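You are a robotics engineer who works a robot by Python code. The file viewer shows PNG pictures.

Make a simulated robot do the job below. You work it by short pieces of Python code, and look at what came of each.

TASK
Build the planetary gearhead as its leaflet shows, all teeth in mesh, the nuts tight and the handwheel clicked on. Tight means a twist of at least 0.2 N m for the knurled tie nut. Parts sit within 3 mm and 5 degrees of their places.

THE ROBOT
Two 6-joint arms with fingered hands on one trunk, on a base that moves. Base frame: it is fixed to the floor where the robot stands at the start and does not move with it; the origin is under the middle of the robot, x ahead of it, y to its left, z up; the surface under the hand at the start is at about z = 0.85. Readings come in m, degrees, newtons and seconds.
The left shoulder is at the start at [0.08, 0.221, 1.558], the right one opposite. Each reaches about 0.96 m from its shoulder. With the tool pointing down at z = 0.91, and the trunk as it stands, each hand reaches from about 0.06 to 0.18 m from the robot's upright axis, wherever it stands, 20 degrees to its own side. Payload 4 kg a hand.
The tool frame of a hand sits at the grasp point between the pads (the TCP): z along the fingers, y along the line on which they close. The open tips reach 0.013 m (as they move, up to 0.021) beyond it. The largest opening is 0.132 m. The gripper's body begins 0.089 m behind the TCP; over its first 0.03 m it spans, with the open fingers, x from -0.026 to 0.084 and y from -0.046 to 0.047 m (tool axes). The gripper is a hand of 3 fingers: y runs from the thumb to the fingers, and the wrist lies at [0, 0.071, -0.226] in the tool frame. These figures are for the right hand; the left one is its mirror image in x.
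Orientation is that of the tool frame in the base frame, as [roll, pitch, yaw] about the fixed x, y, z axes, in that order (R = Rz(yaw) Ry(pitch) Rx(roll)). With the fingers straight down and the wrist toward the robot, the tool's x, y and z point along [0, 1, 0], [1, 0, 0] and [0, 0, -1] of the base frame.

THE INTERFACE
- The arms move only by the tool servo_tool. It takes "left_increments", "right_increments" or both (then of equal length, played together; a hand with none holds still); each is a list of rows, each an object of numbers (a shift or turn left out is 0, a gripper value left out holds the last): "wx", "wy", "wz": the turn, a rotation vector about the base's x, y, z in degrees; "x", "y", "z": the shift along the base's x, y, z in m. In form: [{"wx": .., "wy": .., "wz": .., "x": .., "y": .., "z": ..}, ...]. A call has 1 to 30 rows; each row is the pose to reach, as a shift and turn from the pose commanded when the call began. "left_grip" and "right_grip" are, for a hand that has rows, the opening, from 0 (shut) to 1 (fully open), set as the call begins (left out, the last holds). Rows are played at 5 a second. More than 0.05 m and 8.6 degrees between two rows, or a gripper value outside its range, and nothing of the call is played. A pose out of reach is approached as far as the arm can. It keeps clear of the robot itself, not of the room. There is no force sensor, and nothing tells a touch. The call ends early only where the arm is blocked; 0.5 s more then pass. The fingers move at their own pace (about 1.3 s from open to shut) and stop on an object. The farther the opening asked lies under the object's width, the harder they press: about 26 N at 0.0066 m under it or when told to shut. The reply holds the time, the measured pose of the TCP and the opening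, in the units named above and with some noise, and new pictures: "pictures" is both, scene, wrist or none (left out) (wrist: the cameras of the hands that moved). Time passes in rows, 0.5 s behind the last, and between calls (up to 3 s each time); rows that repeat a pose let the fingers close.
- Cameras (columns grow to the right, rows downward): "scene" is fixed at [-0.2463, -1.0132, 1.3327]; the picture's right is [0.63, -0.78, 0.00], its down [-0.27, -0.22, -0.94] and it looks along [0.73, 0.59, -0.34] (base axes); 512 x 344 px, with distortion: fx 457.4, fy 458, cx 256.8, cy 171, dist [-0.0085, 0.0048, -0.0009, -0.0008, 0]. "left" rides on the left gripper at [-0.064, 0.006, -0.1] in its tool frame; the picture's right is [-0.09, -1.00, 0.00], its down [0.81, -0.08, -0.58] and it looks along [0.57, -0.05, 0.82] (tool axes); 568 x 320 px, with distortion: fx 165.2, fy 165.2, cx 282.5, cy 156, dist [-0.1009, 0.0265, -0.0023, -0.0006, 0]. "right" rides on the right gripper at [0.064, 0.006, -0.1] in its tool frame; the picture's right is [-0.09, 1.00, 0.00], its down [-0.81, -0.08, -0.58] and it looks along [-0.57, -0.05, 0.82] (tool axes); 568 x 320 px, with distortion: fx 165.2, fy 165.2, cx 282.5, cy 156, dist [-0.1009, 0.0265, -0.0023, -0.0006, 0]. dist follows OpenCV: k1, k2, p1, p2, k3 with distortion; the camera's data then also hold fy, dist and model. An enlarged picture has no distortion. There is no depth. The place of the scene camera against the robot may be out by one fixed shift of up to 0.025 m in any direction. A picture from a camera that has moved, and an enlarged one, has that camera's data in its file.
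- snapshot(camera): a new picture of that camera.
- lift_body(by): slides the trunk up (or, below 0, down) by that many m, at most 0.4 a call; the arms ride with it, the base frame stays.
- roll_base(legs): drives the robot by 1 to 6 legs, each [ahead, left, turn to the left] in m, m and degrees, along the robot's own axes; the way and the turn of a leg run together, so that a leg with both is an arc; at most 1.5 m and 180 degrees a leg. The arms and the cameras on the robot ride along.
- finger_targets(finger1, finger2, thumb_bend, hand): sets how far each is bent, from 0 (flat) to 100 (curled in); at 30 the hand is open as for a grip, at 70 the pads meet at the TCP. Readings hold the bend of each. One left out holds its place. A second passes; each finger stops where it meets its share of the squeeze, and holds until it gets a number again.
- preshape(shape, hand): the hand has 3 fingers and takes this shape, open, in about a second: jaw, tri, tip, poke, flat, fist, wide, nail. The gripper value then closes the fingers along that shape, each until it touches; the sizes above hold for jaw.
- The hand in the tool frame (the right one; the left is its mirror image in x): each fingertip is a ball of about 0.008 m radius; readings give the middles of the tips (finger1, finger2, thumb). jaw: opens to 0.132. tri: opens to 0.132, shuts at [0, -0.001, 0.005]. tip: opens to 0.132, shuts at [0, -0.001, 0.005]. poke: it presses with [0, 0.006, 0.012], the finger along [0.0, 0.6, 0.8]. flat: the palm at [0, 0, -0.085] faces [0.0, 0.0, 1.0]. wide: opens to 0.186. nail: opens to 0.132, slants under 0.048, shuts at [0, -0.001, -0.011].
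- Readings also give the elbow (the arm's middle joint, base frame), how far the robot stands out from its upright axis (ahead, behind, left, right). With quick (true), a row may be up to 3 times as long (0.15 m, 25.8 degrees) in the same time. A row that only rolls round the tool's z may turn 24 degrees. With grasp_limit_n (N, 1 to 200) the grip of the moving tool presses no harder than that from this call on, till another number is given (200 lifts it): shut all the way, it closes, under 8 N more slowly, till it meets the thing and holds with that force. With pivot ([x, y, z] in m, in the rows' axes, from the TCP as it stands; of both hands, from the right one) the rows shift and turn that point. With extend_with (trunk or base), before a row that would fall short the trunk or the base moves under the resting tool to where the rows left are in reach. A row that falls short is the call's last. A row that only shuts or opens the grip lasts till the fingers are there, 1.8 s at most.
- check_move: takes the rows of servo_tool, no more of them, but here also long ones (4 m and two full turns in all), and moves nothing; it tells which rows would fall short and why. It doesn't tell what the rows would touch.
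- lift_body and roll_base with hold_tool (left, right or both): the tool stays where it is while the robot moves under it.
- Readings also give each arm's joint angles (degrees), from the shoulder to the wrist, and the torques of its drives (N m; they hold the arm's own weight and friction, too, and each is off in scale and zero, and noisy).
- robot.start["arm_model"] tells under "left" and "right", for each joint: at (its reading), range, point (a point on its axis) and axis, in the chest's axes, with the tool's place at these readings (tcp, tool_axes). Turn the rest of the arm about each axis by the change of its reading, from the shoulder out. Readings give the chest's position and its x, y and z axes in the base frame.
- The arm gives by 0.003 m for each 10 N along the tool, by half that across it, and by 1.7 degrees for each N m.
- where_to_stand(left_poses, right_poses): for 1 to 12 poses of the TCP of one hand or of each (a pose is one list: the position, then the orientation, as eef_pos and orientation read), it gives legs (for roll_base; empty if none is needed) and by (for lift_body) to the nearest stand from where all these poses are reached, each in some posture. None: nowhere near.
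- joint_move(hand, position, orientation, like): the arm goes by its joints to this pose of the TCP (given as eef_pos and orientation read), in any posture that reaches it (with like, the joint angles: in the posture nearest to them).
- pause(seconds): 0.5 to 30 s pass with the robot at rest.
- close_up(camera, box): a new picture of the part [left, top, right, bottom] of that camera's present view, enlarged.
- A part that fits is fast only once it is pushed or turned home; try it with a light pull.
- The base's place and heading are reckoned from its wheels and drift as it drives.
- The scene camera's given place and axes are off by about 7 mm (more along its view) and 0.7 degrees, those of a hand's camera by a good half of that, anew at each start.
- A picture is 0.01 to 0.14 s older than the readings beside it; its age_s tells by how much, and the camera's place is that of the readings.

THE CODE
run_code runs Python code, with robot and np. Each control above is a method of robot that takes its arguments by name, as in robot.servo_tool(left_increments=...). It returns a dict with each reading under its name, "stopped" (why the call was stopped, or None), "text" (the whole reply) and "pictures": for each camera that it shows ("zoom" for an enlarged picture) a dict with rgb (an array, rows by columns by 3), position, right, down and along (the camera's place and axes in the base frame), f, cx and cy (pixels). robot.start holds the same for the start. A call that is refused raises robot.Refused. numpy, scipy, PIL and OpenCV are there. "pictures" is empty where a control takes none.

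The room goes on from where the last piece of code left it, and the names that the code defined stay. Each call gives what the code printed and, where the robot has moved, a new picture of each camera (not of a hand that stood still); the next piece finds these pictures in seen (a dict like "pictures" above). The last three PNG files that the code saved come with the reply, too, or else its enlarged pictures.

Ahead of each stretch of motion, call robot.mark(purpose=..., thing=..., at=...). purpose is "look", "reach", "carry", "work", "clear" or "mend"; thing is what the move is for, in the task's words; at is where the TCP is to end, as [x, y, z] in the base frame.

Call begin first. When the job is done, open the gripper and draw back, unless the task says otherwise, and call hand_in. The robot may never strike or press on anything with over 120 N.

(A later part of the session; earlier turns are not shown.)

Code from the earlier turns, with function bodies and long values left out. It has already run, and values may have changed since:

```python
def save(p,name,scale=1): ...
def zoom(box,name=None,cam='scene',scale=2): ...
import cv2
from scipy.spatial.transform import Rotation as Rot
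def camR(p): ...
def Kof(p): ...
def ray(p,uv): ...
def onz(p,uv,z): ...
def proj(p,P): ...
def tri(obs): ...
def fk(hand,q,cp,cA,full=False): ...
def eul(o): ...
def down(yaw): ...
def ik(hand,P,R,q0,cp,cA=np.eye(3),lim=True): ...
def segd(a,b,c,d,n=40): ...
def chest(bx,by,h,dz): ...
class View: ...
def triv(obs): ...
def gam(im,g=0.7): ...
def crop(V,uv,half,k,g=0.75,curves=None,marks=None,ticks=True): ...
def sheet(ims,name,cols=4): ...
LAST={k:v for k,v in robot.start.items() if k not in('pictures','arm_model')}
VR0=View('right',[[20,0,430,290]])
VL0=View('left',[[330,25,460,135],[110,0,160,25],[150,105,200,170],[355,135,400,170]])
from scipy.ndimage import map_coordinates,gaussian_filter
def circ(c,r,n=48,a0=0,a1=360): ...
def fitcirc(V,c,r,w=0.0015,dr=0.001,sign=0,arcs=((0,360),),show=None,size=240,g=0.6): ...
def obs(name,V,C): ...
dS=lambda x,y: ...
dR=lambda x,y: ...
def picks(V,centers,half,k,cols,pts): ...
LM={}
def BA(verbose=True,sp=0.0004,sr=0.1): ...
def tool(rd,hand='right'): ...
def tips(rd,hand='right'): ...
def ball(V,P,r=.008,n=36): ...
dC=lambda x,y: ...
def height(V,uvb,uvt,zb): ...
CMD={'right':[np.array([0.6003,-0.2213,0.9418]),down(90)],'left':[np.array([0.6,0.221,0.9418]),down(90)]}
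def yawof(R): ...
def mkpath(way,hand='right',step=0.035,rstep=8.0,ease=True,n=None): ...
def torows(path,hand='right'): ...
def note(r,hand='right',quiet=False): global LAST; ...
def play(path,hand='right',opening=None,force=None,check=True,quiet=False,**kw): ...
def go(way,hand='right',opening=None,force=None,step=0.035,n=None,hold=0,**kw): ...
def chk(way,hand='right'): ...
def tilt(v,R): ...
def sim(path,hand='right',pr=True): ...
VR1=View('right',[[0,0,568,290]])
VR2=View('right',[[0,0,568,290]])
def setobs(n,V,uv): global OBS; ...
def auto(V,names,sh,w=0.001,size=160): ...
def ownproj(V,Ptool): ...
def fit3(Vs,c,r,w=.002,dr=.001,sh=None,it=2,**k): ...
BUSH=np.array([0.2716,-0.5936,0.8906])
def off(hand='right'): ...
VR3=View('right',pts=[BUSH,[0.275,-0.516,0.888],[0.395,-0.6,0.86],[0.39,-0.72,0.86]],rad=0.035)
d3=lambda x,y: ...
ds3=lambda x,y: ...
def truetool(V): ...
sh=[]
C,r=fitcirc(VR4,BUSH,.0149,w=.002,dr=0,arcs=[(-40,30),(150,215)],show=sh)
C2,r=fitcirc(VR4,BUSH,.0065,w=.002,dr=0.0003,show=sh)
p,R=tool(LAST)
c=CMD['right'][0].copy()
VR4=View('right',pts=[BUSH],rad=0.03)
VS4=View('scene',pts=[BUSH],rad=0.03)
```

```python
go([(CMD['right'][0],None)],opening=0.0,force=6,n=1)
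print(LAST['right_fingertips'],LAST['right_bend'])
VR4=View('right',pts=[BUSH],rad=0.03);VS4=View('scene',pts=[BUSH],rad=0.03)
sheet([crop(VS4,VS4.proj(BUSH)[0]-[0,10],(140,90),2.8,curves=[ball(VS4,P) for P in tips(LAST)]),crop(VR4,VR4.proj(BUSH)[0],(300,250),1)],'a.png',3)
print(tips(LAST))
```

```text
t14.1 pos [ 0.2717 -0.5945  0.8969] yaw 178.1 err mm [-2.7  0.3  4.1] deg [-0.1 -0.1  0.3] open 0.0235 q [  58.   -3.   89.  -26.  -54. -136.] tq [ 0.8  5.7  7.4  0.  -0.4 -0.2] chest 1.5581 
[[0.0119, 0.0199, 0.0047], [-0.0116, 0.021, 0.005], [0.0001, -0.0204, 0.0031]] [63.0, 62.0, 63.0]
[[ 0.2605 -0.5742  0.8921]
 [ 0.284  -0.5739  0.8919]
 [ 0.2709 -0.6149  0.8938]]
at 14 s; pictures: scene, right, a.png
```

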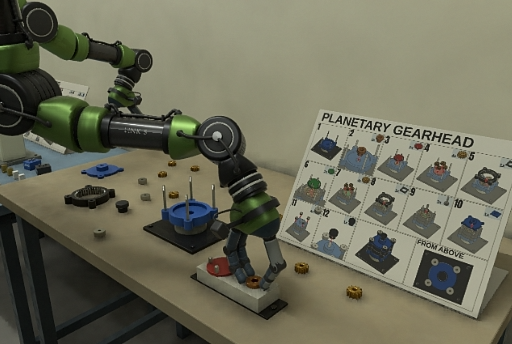

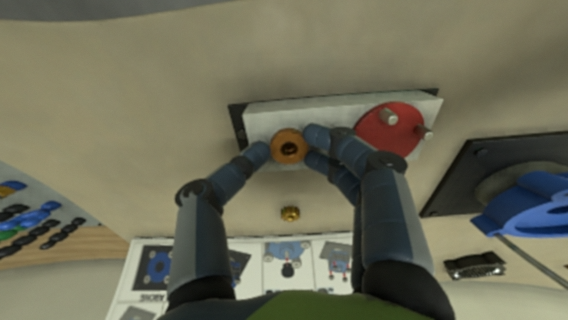

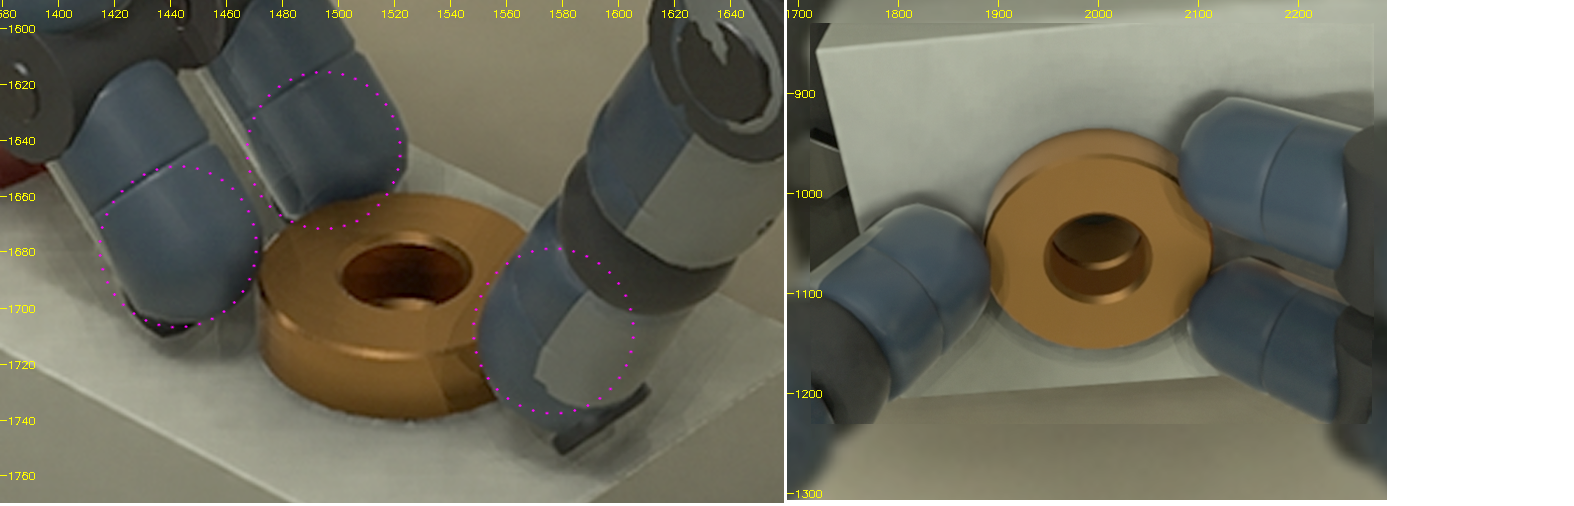

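```python
robot.mark(purpose='carry',thing='bush',at=[0.3827,-0.3159,0.91])
c=CMD['right'][0].copy()
go([(c+[0,0,0.011],None)],n=3)
print(LAST['right_fingertips'],LAST['right_bend'])
B=BUSH+[0,0,.007]
VR5=View('right',pts=[B],rad=0.03);VS5=View('scene',pts=[B],rad=0.03)
sheet([crop(VS5,VS5.proj(B)[0]-[0,0],(140,90),2.8,curves=[ball(VS5,P) for P in tips(LAST)]),crop(VR5,VR5.proj(B)[0],(300,250),1)],'a.png',3)
print(tips(LAST))
```

```text
t15.4 pos [ 0.2705 -0.5943  0.9055] yaw 178.0 err mm [-3.9  0.5  1.7] deg [ 0.2 -0.2  0.2] open 0.0172 q [  58.   -3.   91.  -26.  -56. -137.] tq [ 0.7  6.8 10.5 -0.2 -0.1 -0.2] chest 1.5585 
[[0.0124, 0.0141, 0.0039], [-0.0123, 0.0145, 0.0033], [-0.0006, -0.0141, 0.0016]] [67.0, 67.0, 65.0]
[[ 0.2586 -0.5798  0.9016]
 [ 0.2833 -0.5802  0.9023]
 [ 0.2706 -0.6084  0.9039]]
at 16 s; pictures: scene, right, a.png
```

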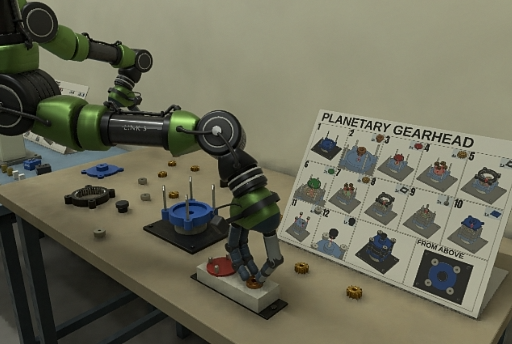

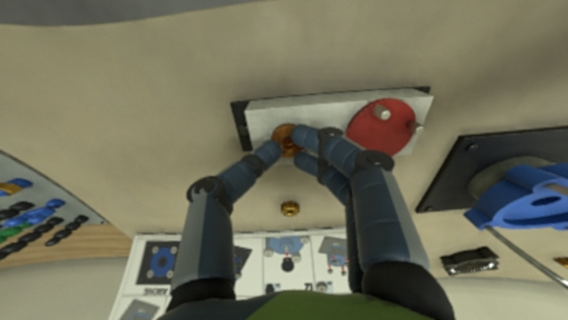

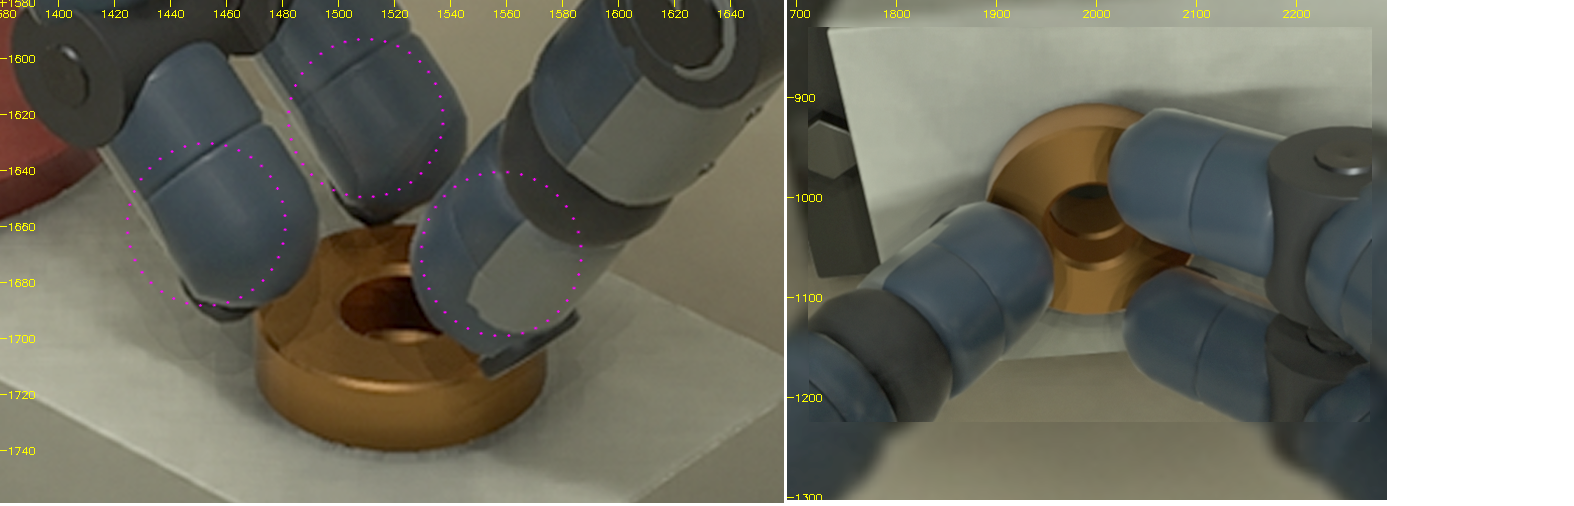

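```python
robot.mark(purpose='mend',thing='bush',at=[0.2722,-0.5947,0.89])
c=CMD['right'][0].copy()
go([(c+[0.001,0,0.018],None)],opening=0.04,n=3)
r=robot.preshape(shape='nail',hand='right');note(r);print(LAST['right_fingertips'],LAST['right_bend'])
go([(c+[0.001,0,0.008],None)],opening=0.04,n=7)
print(LAST['right_fingertips'],LAST['right_bend'])
B=BUSH+[0,0,.025]
VR5=View('right',pts=[B],rad=0.04);VS5=View('scene',pts=[B],rad=0.05)
sheet([crop(VS5,VS5.proj(B)[0]-[0,0],(200,150),2.2,curves=[ball(VS5,P) for P in tips(LAST)]),crop(VR5,VR5.proj(B)[0],(450,350),.8)],'a.png',3)
print(tips(LAST))
```

```text
t16.9 pos [ 0.2731 -0.5951  0.924 ] yaw 178.0 err mm [-2.3 -0.3  2.2] deg [ 0.2 -0.3  0.2] open 0.0399 q [  58.   -3.   94.  -25.  -59. -139.] tq [ 0.8  6.6  9.9  0.  -0.2 -0.2] chest 1.5585 
t17.8 pos [ 0.273  -0.5951  0.9241] yaw 178.0 err mm [-2.4 -0.3  2.3] deg [ 0.2 -0.3  0.2] open 0.1315 q [  58.   -3.   94.  -25.  -59. -139.] tq [ 0.5  6.7 10.4 -0.3 -0.1 -0.1] chest 1.5585 
[[0.0122, 0.073, 0.0069], [-0.012, 0.0723, 0.0059], [-0.0004, -0.0735, 0.005]] [31.0, 31.0, 30.0]
t19.8 pos [ 0.2727 -0.5949  0.9136] yaw 178.0 err mm [-2.7 -0.1  1.8] deg [ 0.2 -0.3  0.2] open 0.04 q [  58.   -3.   93.  -25.  -57. -138.] tq [ 0.5  7.   9.7 -0.2  0.  -0.2] chest 1.5585 
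[[0.0118, 0.0269, -0.0113], [-0.0121, 0.0272, -0.0108], [-0.0005, -0.0288, -0.0112]] [63.0, 63.0, 48.0]
[[ 0.2618 -0.5676  0.9249]
 [ 0.2857 -0.5682  0.9246]
 [ 0.2721 -0.6237  0.9247]]
at 20 s; pictures: scene, right, a.png
```

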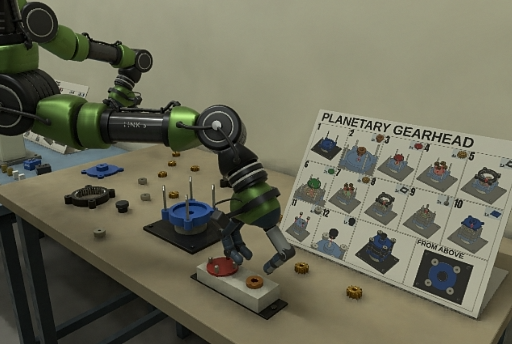

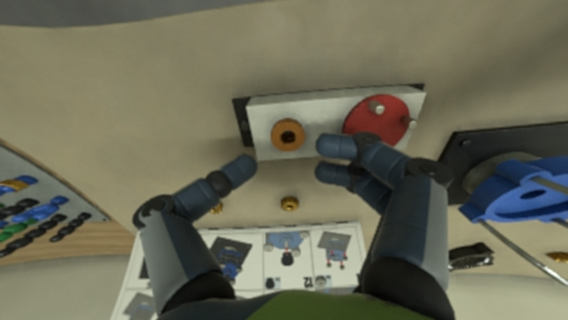

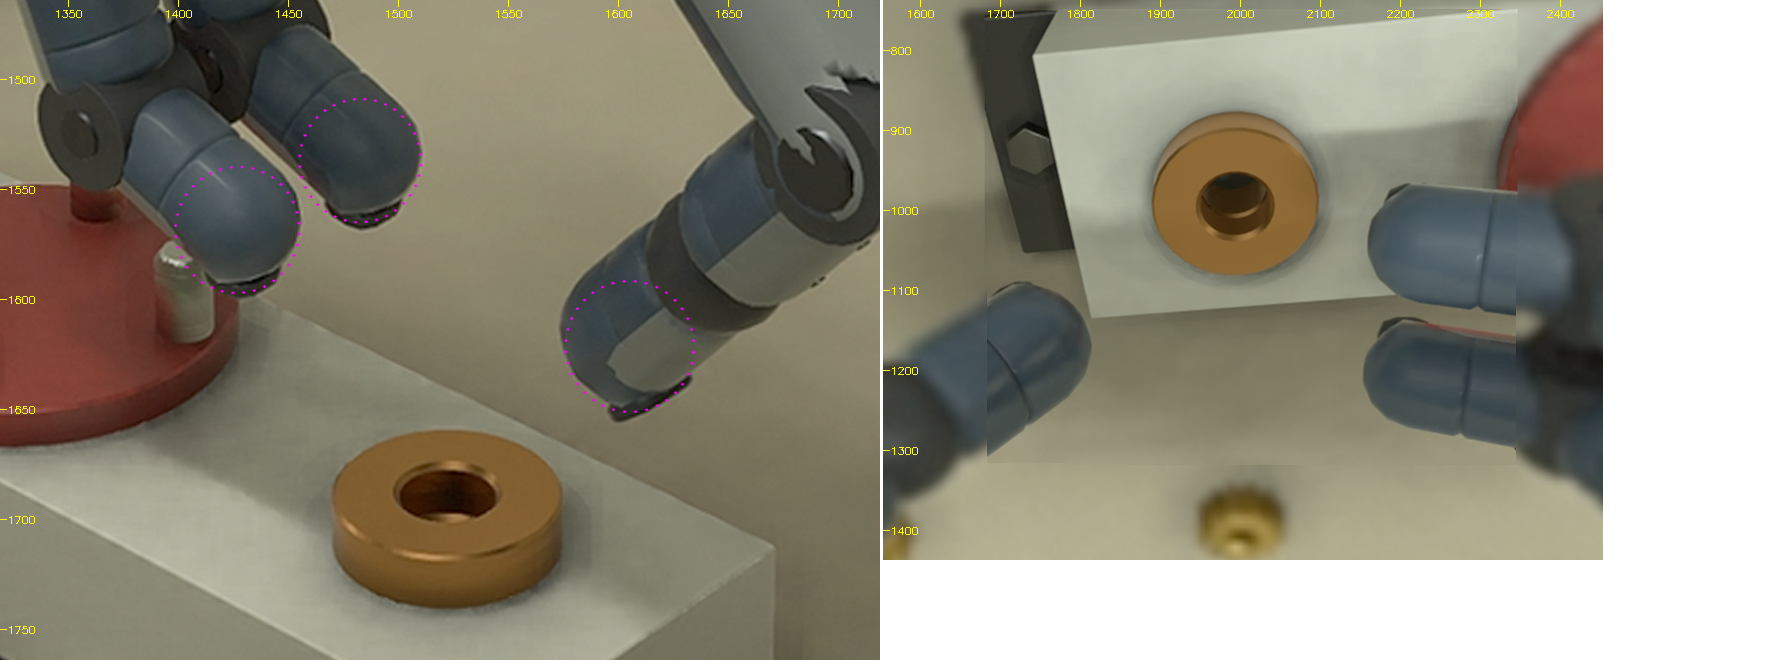

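```python
def seg(a,b,n=20,m=0.06):
    t=np.linspace(m,1-m,n)[:,None];a=np.array(a);b=np.array(b);return np.hstack([a+(b-a)*t,np.tile((b-a)/np.linalg.norm(b-a),(n,1))])
def arc(c,r,n=48,a0=0,a1=360,R=None):
    a=np.radians(np.linspace(a0,a1,n,endpoint=False));P=np.c_[r*np.cos(a),r*np.sin(a),0*a];T=np.c_[-np.sin(a),np.cos(a),0*a]
    if R is not None: P=P@R.T;T=T@R.T
    return np.hstack([P+c,T])
def edges(V,E,L,d=None,K=3):
    u=V.proj(E[:,:3],d=d);t=V.proj(E[:,:3]+1e-4*E[:,3:],d=d)-u;t/=np.linalg.norm(t,axis=1,keepdims=True);n=np.c_[-t[:,1],t[:,0]]
    s=np.arange(-L-3,L+3.01,.5);pr=0
    for k in (-2,0,2):
        X=(u[:,None]+s[None,:,None]*n[:,None]+k*t[:,None]).astype(np.float32);pr=pr+np.sqrt(cv2.remap(V.img,X[...,0],X[...,1],cv2.INTER_LINEAR)/255.)/3
    g=np.sqrt((gaussian_filter(pr,(0,2,0),order=(0,1,0))**2).sum(2))*2
    ok=cv2.remap(V.w,u[:,None,0].astype(np.float32),u[:,None,1].astype(np.float32),cv2.INTER_NEAREST)[:,0]>0
    pk=(g[:,1:-1]>g[:,:-2])&(g[:,1:-1]>=g[:,2:])&(g[:,1:-1]>0.006)&(np.abs(s[1:-1])<=L)&ok[:,None];G=np.where(pk,g[:,1:-1],0);I=np.argsort(-G,1)[:,:K];A=np.take_along_axis(G,I,1)
    a,b,c=[np.take_along_axis(g,I+k,1) for k in (0,1,2)];S=s[I+1]+.25*(a-c)/np.minimum(a-2*b+c,-1e-9)
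    W=np.minimum(A/0.03,1)*np.sqrt(A/np.maximum(A[:,:1],1e-9))
    return u,n,S,W
def rapid(items,x0,sig,Ls=(14,7,3.5)):
    # items: list of (view, fn(x)->(edges, d or None))
    x=np.array(x0,float);sig=np.array(sig,float)
    for L in Ls:
        D=[]
        for V,fn in items:
            E,d=fn(x);u,n,S,W=edges(V,E,L*(.5 if V.cam=='scene' else 1),d);J=np.zeros((len(u),len(x)))
            for k in range(len(x)):
                y=x.copy();y[k]+=1e-5;E2,d2=fn(y);J[:,k]=((V.proj(E2[:,:3],d=d2)-u)*n).sum(1)/1e-5
            k=2. if V.cam=='scene' else 1.;D.append((J*k,S*k,W))
        J,S,W=[np.concatenate(a) for a in zip(*D)];dx=np.zeros(len(x))
        for sg in np.geomspace(L*.6,max(.8,L/8),12):
            w=W*np.exp(-.5*((S-(J@dx)[:,None])/sg)**2);tot=w.sum(1);m=(w*S).sum(1)/np.maximum(tot,1e-9);ww=tot/(tot+.15)/4/max(1,sg/2)**2
            H=J.T@(J*ww[:,None])+np.diag(1/sig**2);dx=np.linalg.solve(H,J.T@(ww*m)-(x-x0)/sig**2)
        x=x+dx
    return x,float((tot>.15).mean()),np.sqrt(np.diag(np.linalg.inv(H)))
def locate(V,E,pr=True,sp=.001,Ls=(14,7,3.5)):
    x,fr,sd=rapid([(V,lambda x:(E,x))],np.zeros(6),[np.radians(.12)]*3+[sp]*3,Ls);V.d=x
    p,R=truetool(V)
    if pr: print('locate inl %.2f'%fr,'d',np.degrees(x[:3]).round(2),(x[3:]*1e3).round(2),'true',p,'yaw %.2f'%yawof(R),'true-cmd',((p-CMD[V.cam][0])*1e3).round(2))
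    return p,R
bk=[LM['blk_'+k] for k in ['mm','mp','pp','pm']]
BUSH=np.array([0.2723,-0.5936,0.8908]);RED=np.array([0.2755,-0.5162,0.8882])
Eblk=np.vstack([seg(bk[i],bk[(i+1)%4],40 if i%2==0 else 20) for i in range(4)])
Ebush=np.vstack([arc(BUSH,.0149,30,-100,100),arc(BUSH,.0064,24)])
VR5.addpts([RED],.04)
locate(VR5,np.vstack([Eblk,Ebush]));d3_=VR3.d.copy();locate(VR3,np.vstack([Eblk,Ebush]));print(d3_);VR3.d=d3_
locate(VR4,np.vstack([Eblk,Ebush]))
sheet([crop(VR5,VR5.proj(BUSH)[0]+[250,-50],(650,350),1,curves=[Eblk[:,:3],Ebush[:,:3]])],'a.png',3)
```

```text
locate inl 0.65 d [ 0.02  0.06 -0.06] [-0.29  0.13  1.03] true [ 0.2723 -0.5948  0.9146] yaw 177.94 true-cmd [-3.06  0.04  2.74]
locate inl 0.74 d [ 0.13  0.07 -0.01] [ 0.   -0.36 -0.68] true [ 0.2714 -0.5957  0.9119] yaw 177.99 true-cmd [-3.98 -0.91  0.1 ]
[-0.      0.0013 -0.0006 -0.0003 -0.     -0.0003]
locate inl 0.35 d [-0.04  0.03 -0.02] [-0.22 -1.06  0.17] true [ 0.2714 -0.5956  0.897 ] yaw 178.08 true-cmd [ -3.93  -0.8  -14.78]
at 20 s; pictures: a.png
```

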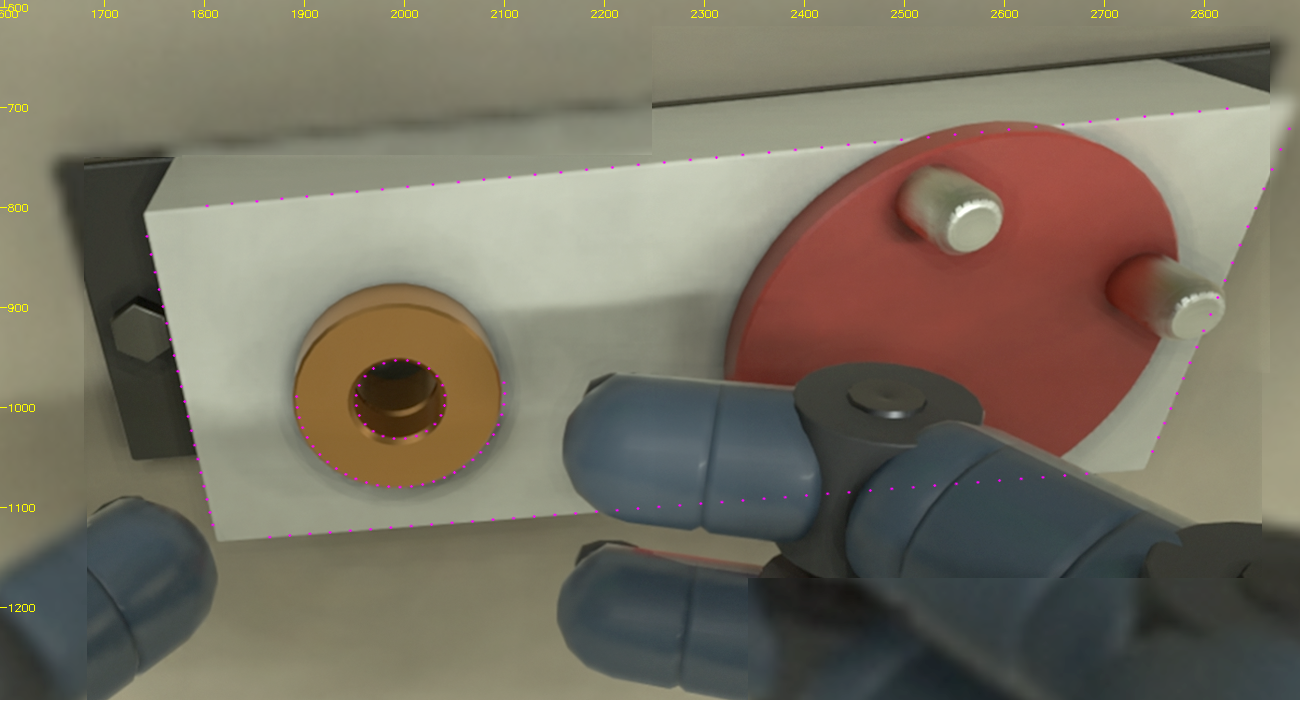

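```python
B=BUSH+[0,0,.025]
oa=np.round(VS5.proj(np.array([0.2716,-0.5936,0.9156]))[0]-[200,150]);ob=np.round(VR5.proj(BUSH)[0]+[250,-50]-[650,350])
p,R=truetool(VR5)
X,e=triv([(VS5,oa+np.array([82,133])/2.2),(VR5,ob+[888,398])]);print((R.T@(X-p)*1e3).round(1),e*1e3)
VS5.addpts([B+[0,0,.05]],.08);VR5.add([120,120,470,260])
sheet([crop(VS5,VS5.proj(B+[0,0,.03])[0],(300,230),1.3,curves=[ball(VS5,P) for P in p+np.array(LAST['right_fingertips'])@R.T]),crop(VR5,(VR5.cx+50,1250),(1050,450),.7)],'a.png',1)
```

```text
[ 19.8  46.6 -20.5] [0.2391 0.2391]
at 20 s; pictures: a.png
```

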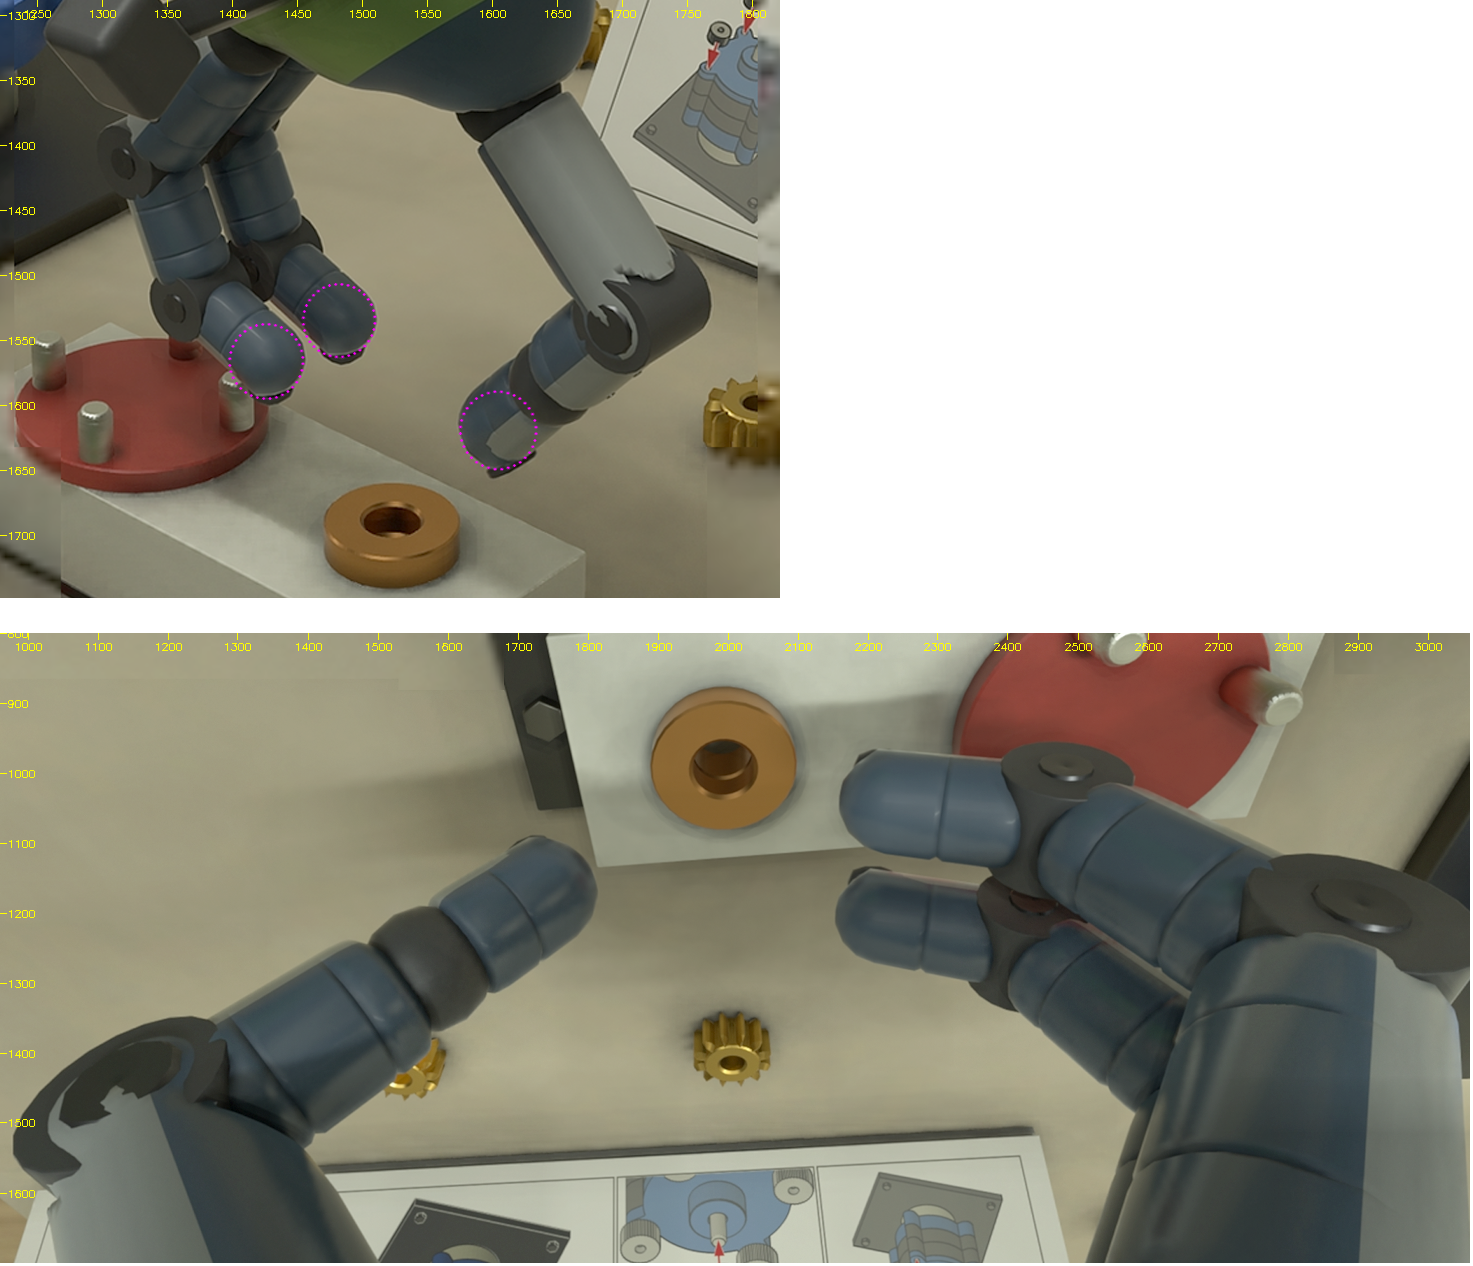

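```python
OFF=np.array([-0.003,0,0.002])
def ydir(yaw): return down(yaw)[:,1]
tg=BUSH-0.0012*ydir(138);tg[2]=0.8807+0.005
go([(np.r_[tg[:2],0.902]-OFF,146),(tg-OFF,138,0.008)],opening=0.039)
VR6=View('right',pts=[BUSH,RED],rad=0.04)
p,R=locate(VR6,np.vstack([Eblk,Ebush]));print(R.T@(BUSH-p)*1e3,LAST['right_fingertips'])
VS6=View('scene',pts=[BUSH],rad=0.04)
sheet([crop(VS6,VS6.proj(BUSH)[0]-[0,20],(200,130),2,curves=[ball(VS6,P) for P in p+np.array(LAST['right_fingertips'])@R.T]),crop(VR6,VR6.proj(BUSH)[0],(450,325),.8,curves=[Eblk[:,:3],Ebush[:,:3]])],'a.png',3)
```

```text
t21.8 pos [ 0.2729 -0.5957  0.8858] yaw 138.1 err mm [-1.6 -1.2  2.1] deg [ 0.  -0.1  0.1] open 0.0395 q [ 54.   4.  80. -40. -78. -95.] tq [ 0.6  7.4  9.1 -0.6 -0.5 -0.3] chest 1.5585 
locate inl 0.55 d [-0.14  0.01 -0.05] [ 0.36 -0.48 -0.25] true [ 0.2732 -0.5965  0.8857] yaw 138.05 true-cmd [-1.29 -1.97  1.96]
[ 2.5674  1.5244 -5.1523] [[0.0118, 0.0269, -0.0113], [-0.0121, 0.0272, -0.0108], [-0.0005, -0.0288, -0.0112]]
at 22 s; pictures: scene, right, a.png
```

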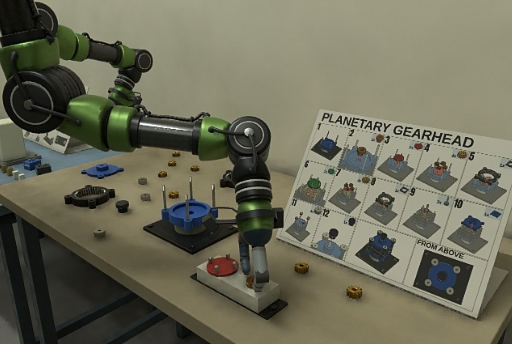

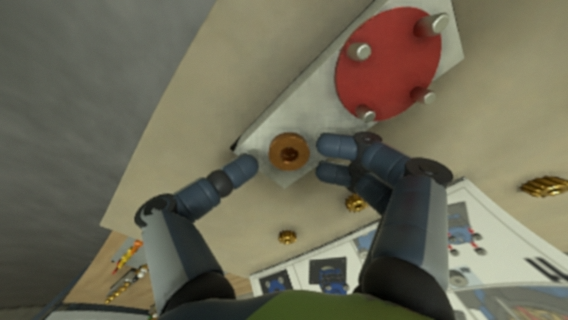

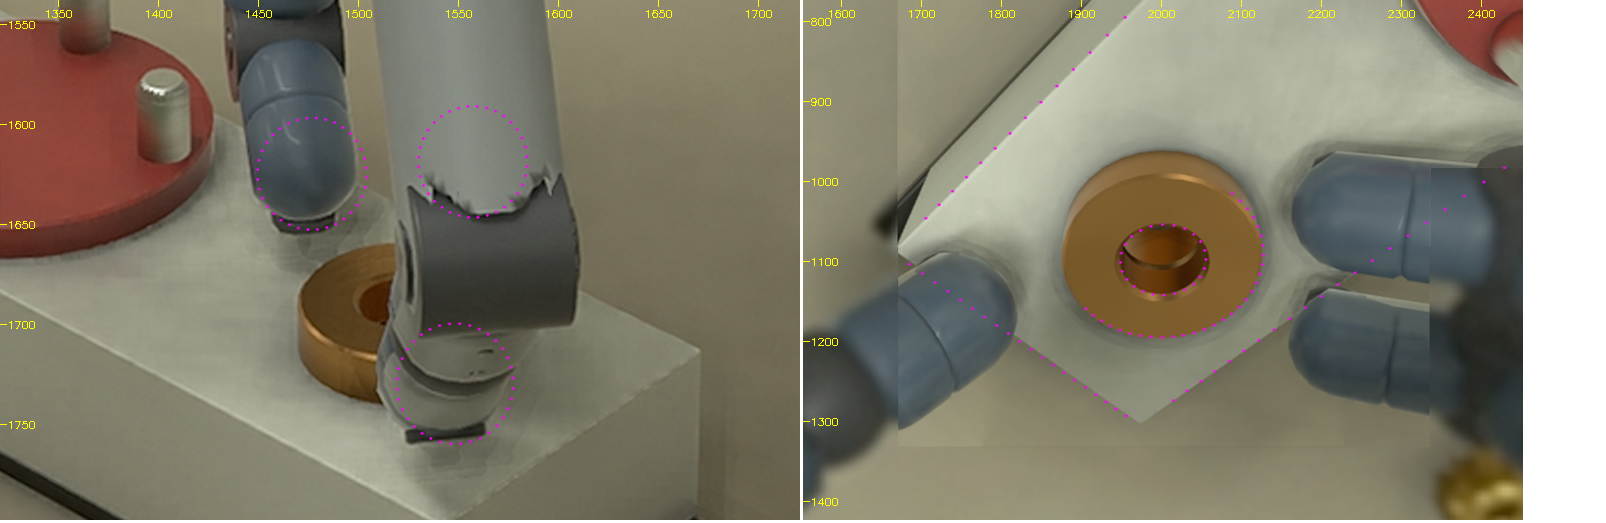

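```python
c=CMD['right'][0]+R@np.array([0.0019,0.0003,0])
go([(c+[0,0,-0.002],None),(c+[0,0,-0.0072],None)],n=3)
go([(CMD['right'][0],None)],opening=0.0,force=5,n=1)
print(LAST['right_fingertips'],LAST['right_bend'])
VR6=View('right',pts=[BUSH,RED],rad=0.04)
p,R=locate(VR6,np.vstack([Eblk,Ebush]));print(R.T@(BUSH-p)*1e3)
VS6=View('scene',pts=[BUSH],rad=0.04)
sheet([crop(VS6,VS6.proj(BUSH)[0]-[0,20],(130,85),3,curves=[ball(VS6,P) for P in p+np.array(LAST['right_fingertips'])@R.T]),crop(VR6,VR6.proj(BUSH)[0],(300,215),1.2,curves=[Eblk[:,:3],Ebush[:,:3]])],'a.png',3)
```

```text
t22.6 pos [ 0.2727 -0.5932  0.8799] yaw 138.1 err mm [-0.6 -0.2  3.4] deg [ 0.  -0.1  0.1] open 0.0395 q [ 54.   4.  79. -40. -77. -94.] tq [ 0.2  6.8  8.  -0.2 -0.3 -0.1] chest 1.5585 
t24.0 pos [ 0.2728 -0.5932  0.8796] yaw 138.2 err mm [-0.5 -0.2  3.1] deg [-0.1 -0.   0.2] open 0.023 q [ 54.   4.  79. -40. -77. -94.] tq [ 0.6  7.4  7.8  0.  -0.4 -0.3] chest 1.5584 
[[0.012, 0.0191, -0.0107], [-0.0123, 0.0189, -0.0109], [-0.0003, -0.0197, -0.0138]] [69.0, 69.0, 48.0]
locate inl 0.45 d [-0.07  0.07 -0.14] [ 0.67 -0.55  0.37] true [ 0.2732 -0.594   0.88  ] yaw 138.06 true-cmd [-0.06 -0.99  3.48]
[  0.9284  -0.3719 -10.8271]
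at 24 s; pictures: scene, right, a.png
```

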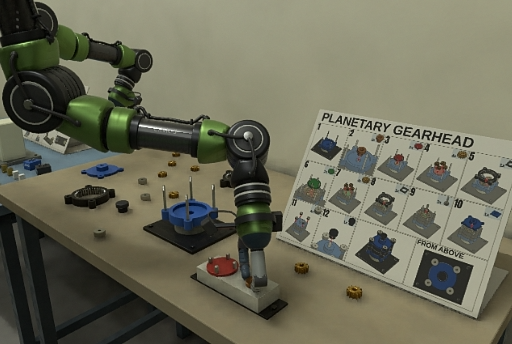

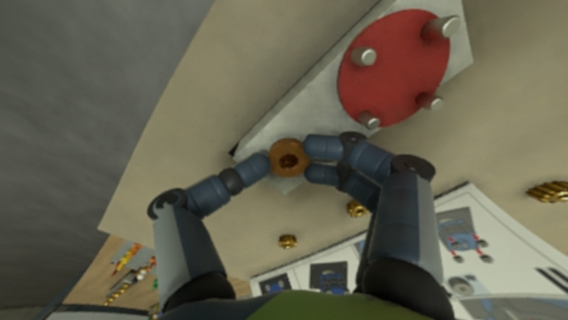

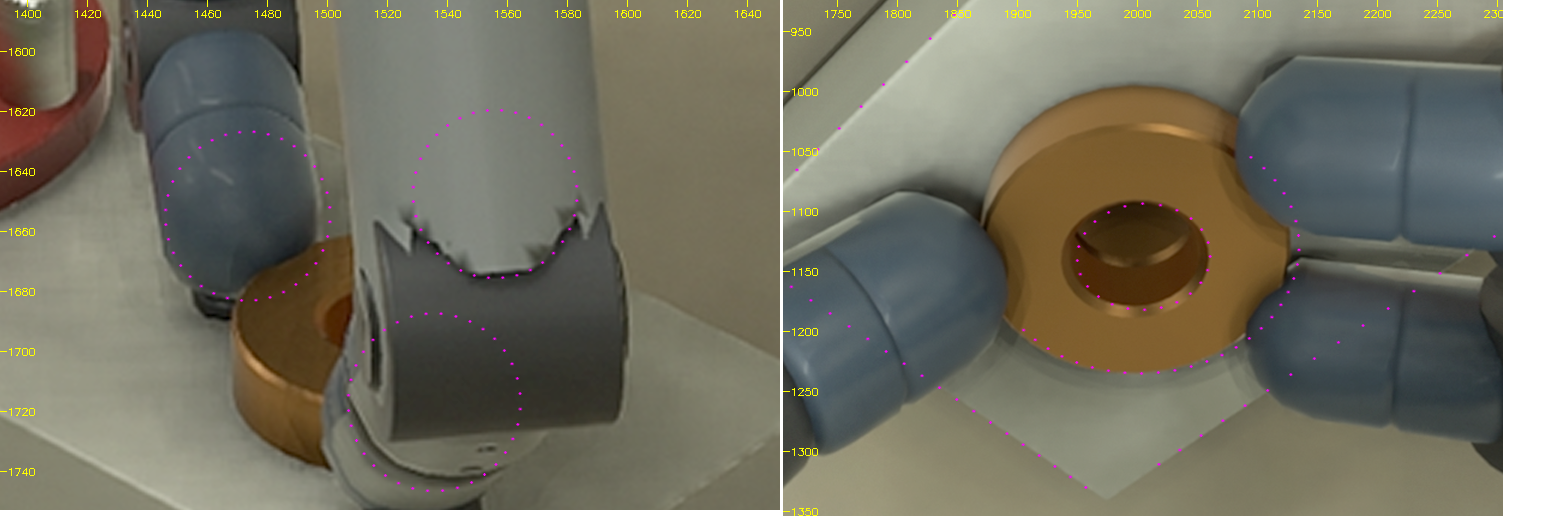

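```python
p,R=tool(VR0.rd);MT={'right':(R.T@VR0.R0,R.T@(VR0.t0-p))};p,R=tool(VL0.rd,'left');MT['left']=(R.T@VL0.R0,R.T@(VL0.t0-p));print(MT)
def nomtool(V): Rm,tm=MT[V.cam];R=V.R0@Rm.T;return V.t0-R@tm,R
def truetool(V):
    Rm,tm=MT[V.cam];R=Rot.from_rotvec(V.d[:3]).as_matrix()@V.R0@Rm.T;return V.t0+V.d[3:]-R@tm,R
for V in [VR1,VR2,VR3,VR4,VR5,VR6]: print((nomtool(V)[0]-tool(V.rd)[0])*1e3,(truetool(V)[0]-tool(V.rd)[0])*1e3)
p,R=truetool(VR6);print(R.T@(BUSH-p)*1e3,p-CMD['right'][0])
```

```text
{'right': (array([[-0.0908, -0.8141, -0.5735],
       [ 0.9959, -0.0752, -0.051 ],
       [-0.0016, -0.5758,  0.8176]]), array([ 0.0643,  0.0054, -0.1001])), 'left': (array([[-0.0919,  0.8143,  0.5732],
       [-0.9958, -0.0753, -0.0527],
       [ 0.0003, -0.5756,  0.8177]]), array([-0.0639,  0.0054, -0.1016]))}
[ 1.2985 -0.2537  0.6338] [ 1.0172 -0.4144  0.3605]
[ 0.7676 -0.5991 -1.9193] [ 1.1245 -0.4114 -1.4429]
[ 0.4438 -0.346   0.4657] [-0.0142 -0.4083  0.0397]
[ 1.0859  0.9762 -1.6853] [ 0.8145 -0.1622 -1.5415]
[ 0.6006 -0.1492 -1.254 ] [ 0.2025 -0.0431 -0.2889]
[-1.7089 -0.6479 -0.7119] [-1.2849 -1.4289 -0.3357]
[  0.0901   1.249  -11.5403] [-0.0018 -0.0016  0.0028]
at 24 s; pictures: none, as the robot has not moved
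```

```python
robot.mark(purpose='carry',thing='bush',at=[0.3827,-0.3159,0.90])
c=CMD['right'][0].copy()
go([(c+[0,0,0.009],None)],n=2)
print(LAST['right_fingertips'],LAST['right_bend'])
B=BUSH+[0,0,.007]
VR7=View('right',pts=[B],rad=0.04);VS7=View('scene',pts=[B],rad=0.03)
p,R=locate(VR7,Eblk)
sheet([crop(VS7,VS7.proj(B)[0]-[0,0],(140,90),2.8,curves=[ball(VS7,P) for P in tips(LAST)]),crop(VR7,VR7.proj(B)[0],(300,250),1)],'a.png',3)
```

```text
t25.1 pos [ 0.2703 -0.5929  0.8881] yaw 138.1 err mm [-3.   0.1  2.6] deg [ 0.  -0.1  0.1] open 0.0197 q [ 54.   3.  81. -40. -78. -95.] tq [ 2.   7.3  9.6 -0.9 -0.7 -0.3] chest 1.5588 
[[0.0114, 0.0169, -0.0111], [-0.0123, 0.0169, -0.0112], [-0.0006, -0.0176, -0.0147]] [71.0, 70.0, 50.0]
locate inl 0.26 d [ 0.    0.02 -0.  ] [ 0.59 -0.56 -1.04] true [ 0.2713 -0.5937  0.8871] yaw 138.02 true-cmd [-1.98 -0.73  1.65]
at 25 s; pictures: scene, right, a.png
```

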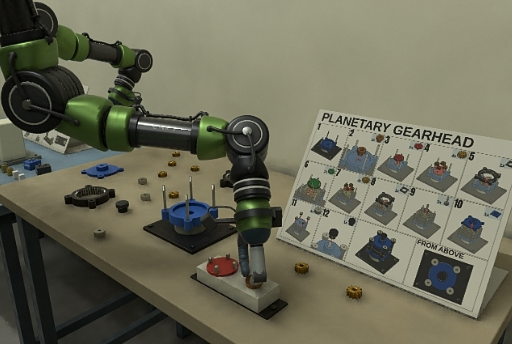

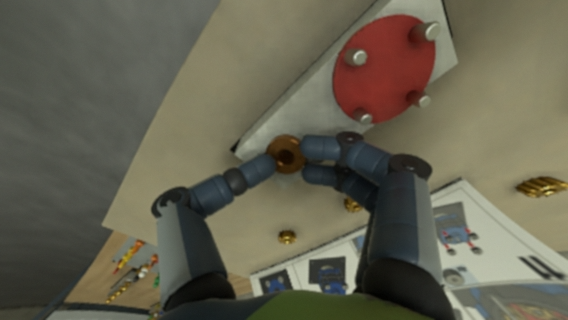

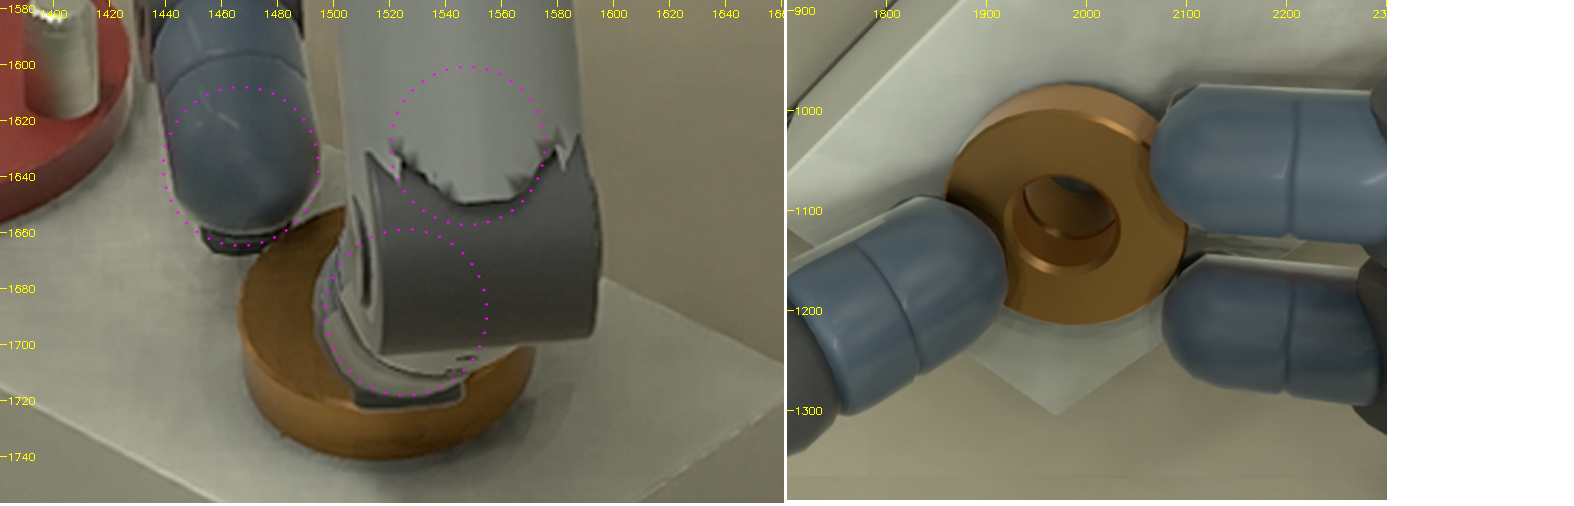

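```python
robot.mark(purpose='mend',thing='bush',at=[0.2722,-0.5947,0.882])
c=CMD['right'][0].copy()
go([(c+[0.0005,0,-0.003],None)],opening=0.031,n=3)
print(LAST['right_fingertips'],LAST['right_bend'])
VR7=View('right',pts=[BUSH,RED],rad=0.04);VS7=View('scene',pts=[BUSH],rad=0.03)
p,R=locate(VR7,Eblk);T=p+np.array(LAST['right_fingertips'])@R.T;print(T,R.T@(BUSH-p)*1e3)
sheet([crop(VS7,VS7.proj(BUSH)[0]-[0,0],(140,90),2.8,curves=[ball(VS7,P) for P in T]),crop(VR7,VR7.proj(BUSH)[0],(300,250),1,curves=[ball(VR7,P) for P in T]+[Ebush[:,:3]])],'a.png',3)
```

```text
t26.8 pos [ 0.2722 -0.5924  0.8848] yaw 138.1 err mm [-1.6  0.6  2.3] deg [ 0.  -0.1  0.1] open 0.031 q [ 53.   3.  80. -40. -78. -95.] tq [ 0.   8.4 10.3 -0.5 -0.5 -0.1] chest 1.5588 
[[0.012, 0.0233, -0.0106], [-0.0117, 0.0242, -0.011], [0.0004, -0.0242, -0.0118]] [66.0, 65.0, 48.0]
locate inl 0.54 d [-0.03  0.03 -0.02] [ 0.86 -0.99  0.3 ] true [ 0.2719 -0.5937  0.8839] yaw 137.99 true-cmd [-1.91 -0.67  1.44]
[[ 0.2786 -0.5683  0.8945]
 [ 0.2968 -0.5835  0.8949]
 [ 0.2554 -0.6114  0.8957]] [-0.2602  0.3343 -6.8686]
at 27 s; pictures: scene, right, a.png
```

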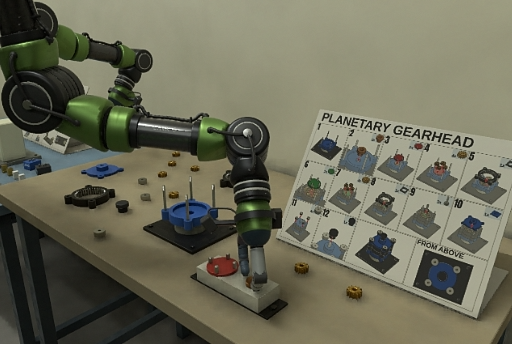

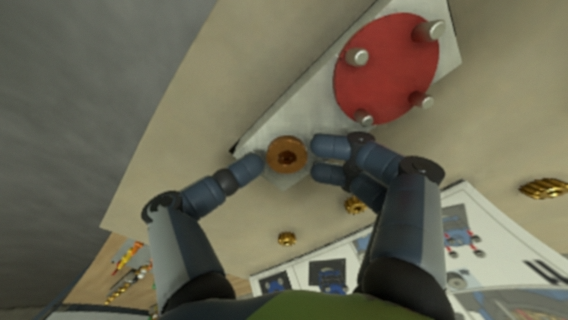

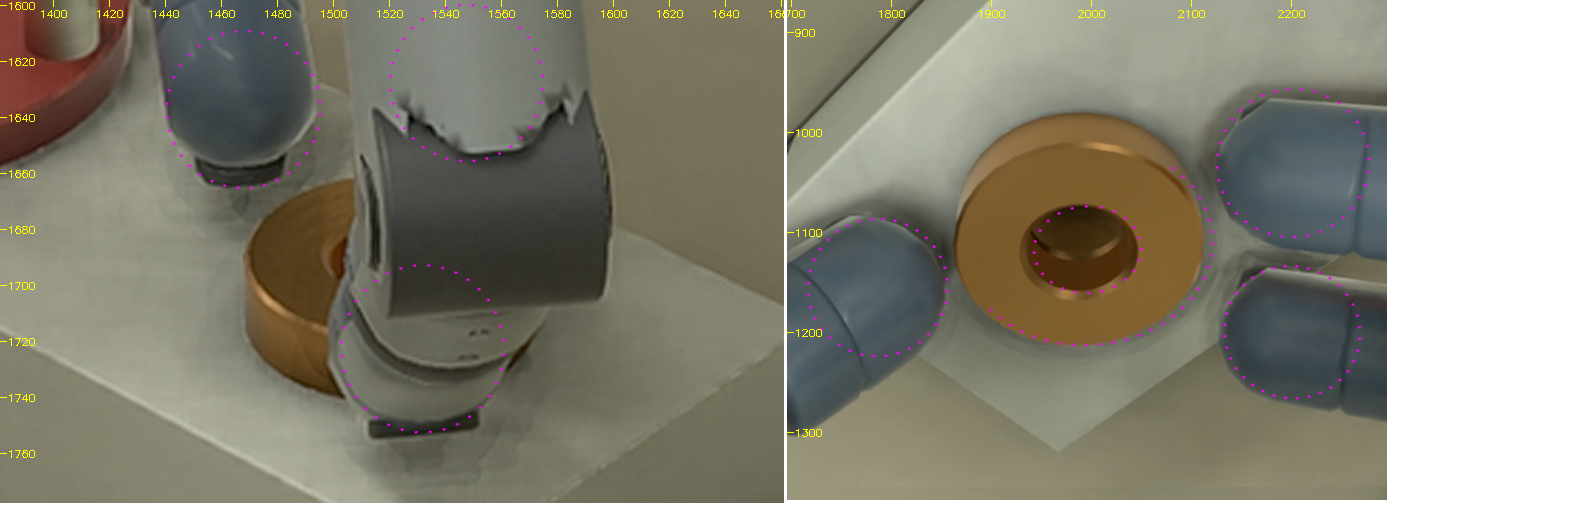

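```python
def Rx(a): return Rot.from_euler('x',a,degrees=True).as_matrix()
def Ry(a): return Rot.from_euler('y',a,degrees=True).as_matrix()
c,Rc=CMD['right'];piv=np.array([0,0,-0.011]);pv=c+Rc@piv+Rc@np.array([-0.0002,-0.0016,0]);Rn=Rc@Rx(-4.5)
c1=pv-Rn@piv
go([(c1+[0,0,-0.0015],Rn),(c1+[0,0,-0.0062],Rn)],opening=0.0275,n=4)
print(LAST['right_fingertips'],LAST['right_bend'])
go([(c1+[0,0,-0.0078],Rn)],opening=0.0,force=5,n=5)
print(LAST['right_fingertips'],LAST['right_bend'])
VR7=View('right',pts=[BUSH,RED],rad=0.04);VS7=View('scene',pts=[BUSH],rad=0.03)
p,R=locate(VR7,Eblk);T=p+np.array(LAST['right_fingertips'])@R.T;print(T,R.T@(BUSH-p)*1e3)
sheet([crop(VS7,VS7.proj(BUSH)[0]-[0,0],(140,90),2.8,curves=[ball(VS7,P) for P in T]),crop(VR7,VR7.proj(BUSH)[0],(300,250),1,curves=[ball(VR7,P) for P in T]+[Ebush[:,:3]])],'a.png',3)
```

```text
t28.2 pos [ 0.2709 -0.5937  0.8812] yaw 138.1 err mm [-2.5 -0.   4.9] deg [-0.   0.3  0.1] open 0.0279 q [ 56.   4.  79. -36. -77. -98.] tq [-0.8  6.1  6.6  0.4 -0.4 -0.2] chest 1.5577 
[[0.0115, 0.0218, -0.0098], [-0.0117, 0.0208, -0.0105], [0.0004, -0.0223, -0.0131]] [67.0, 67.0, 48.0]
t29.7 pos [ 0.2713 -0.5934  0.8807] yaw 138.3 err mm [-2.1  0.3  6. ] deg [-0.1  0.2  0.3] open 0.0235 q [ 56.   4.  79. -36. -77. -98.] tq [ 0.3  5.7  5.7  0.2 -0.4 -0.2] chest 1.5577 
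[[0.0118, 0.0185, -0.0108], [-0.0119, 0.0197, -0.0118], [-0.0001, -0.0205, -0.0131]] [69.0, 69.0, 48.0]
locate inl 0.51 d [-0.01  0.04 -0.04] [-0.2  -1.43  0.99] true [ 0.2721 -0.5944  0.88  ] yaw 137.99 true-cmd [-1.35 -0.68  5.26]
[[ 0.2752 -0.5734  0.8921]
 [ 0.2936 -0.5884  0.8931]
 [ 0.2579 -0.6104  0.8916]] [  0.3939   1.4826 -10.7285]
at 30 s; pictures: scene, right, a.png
```

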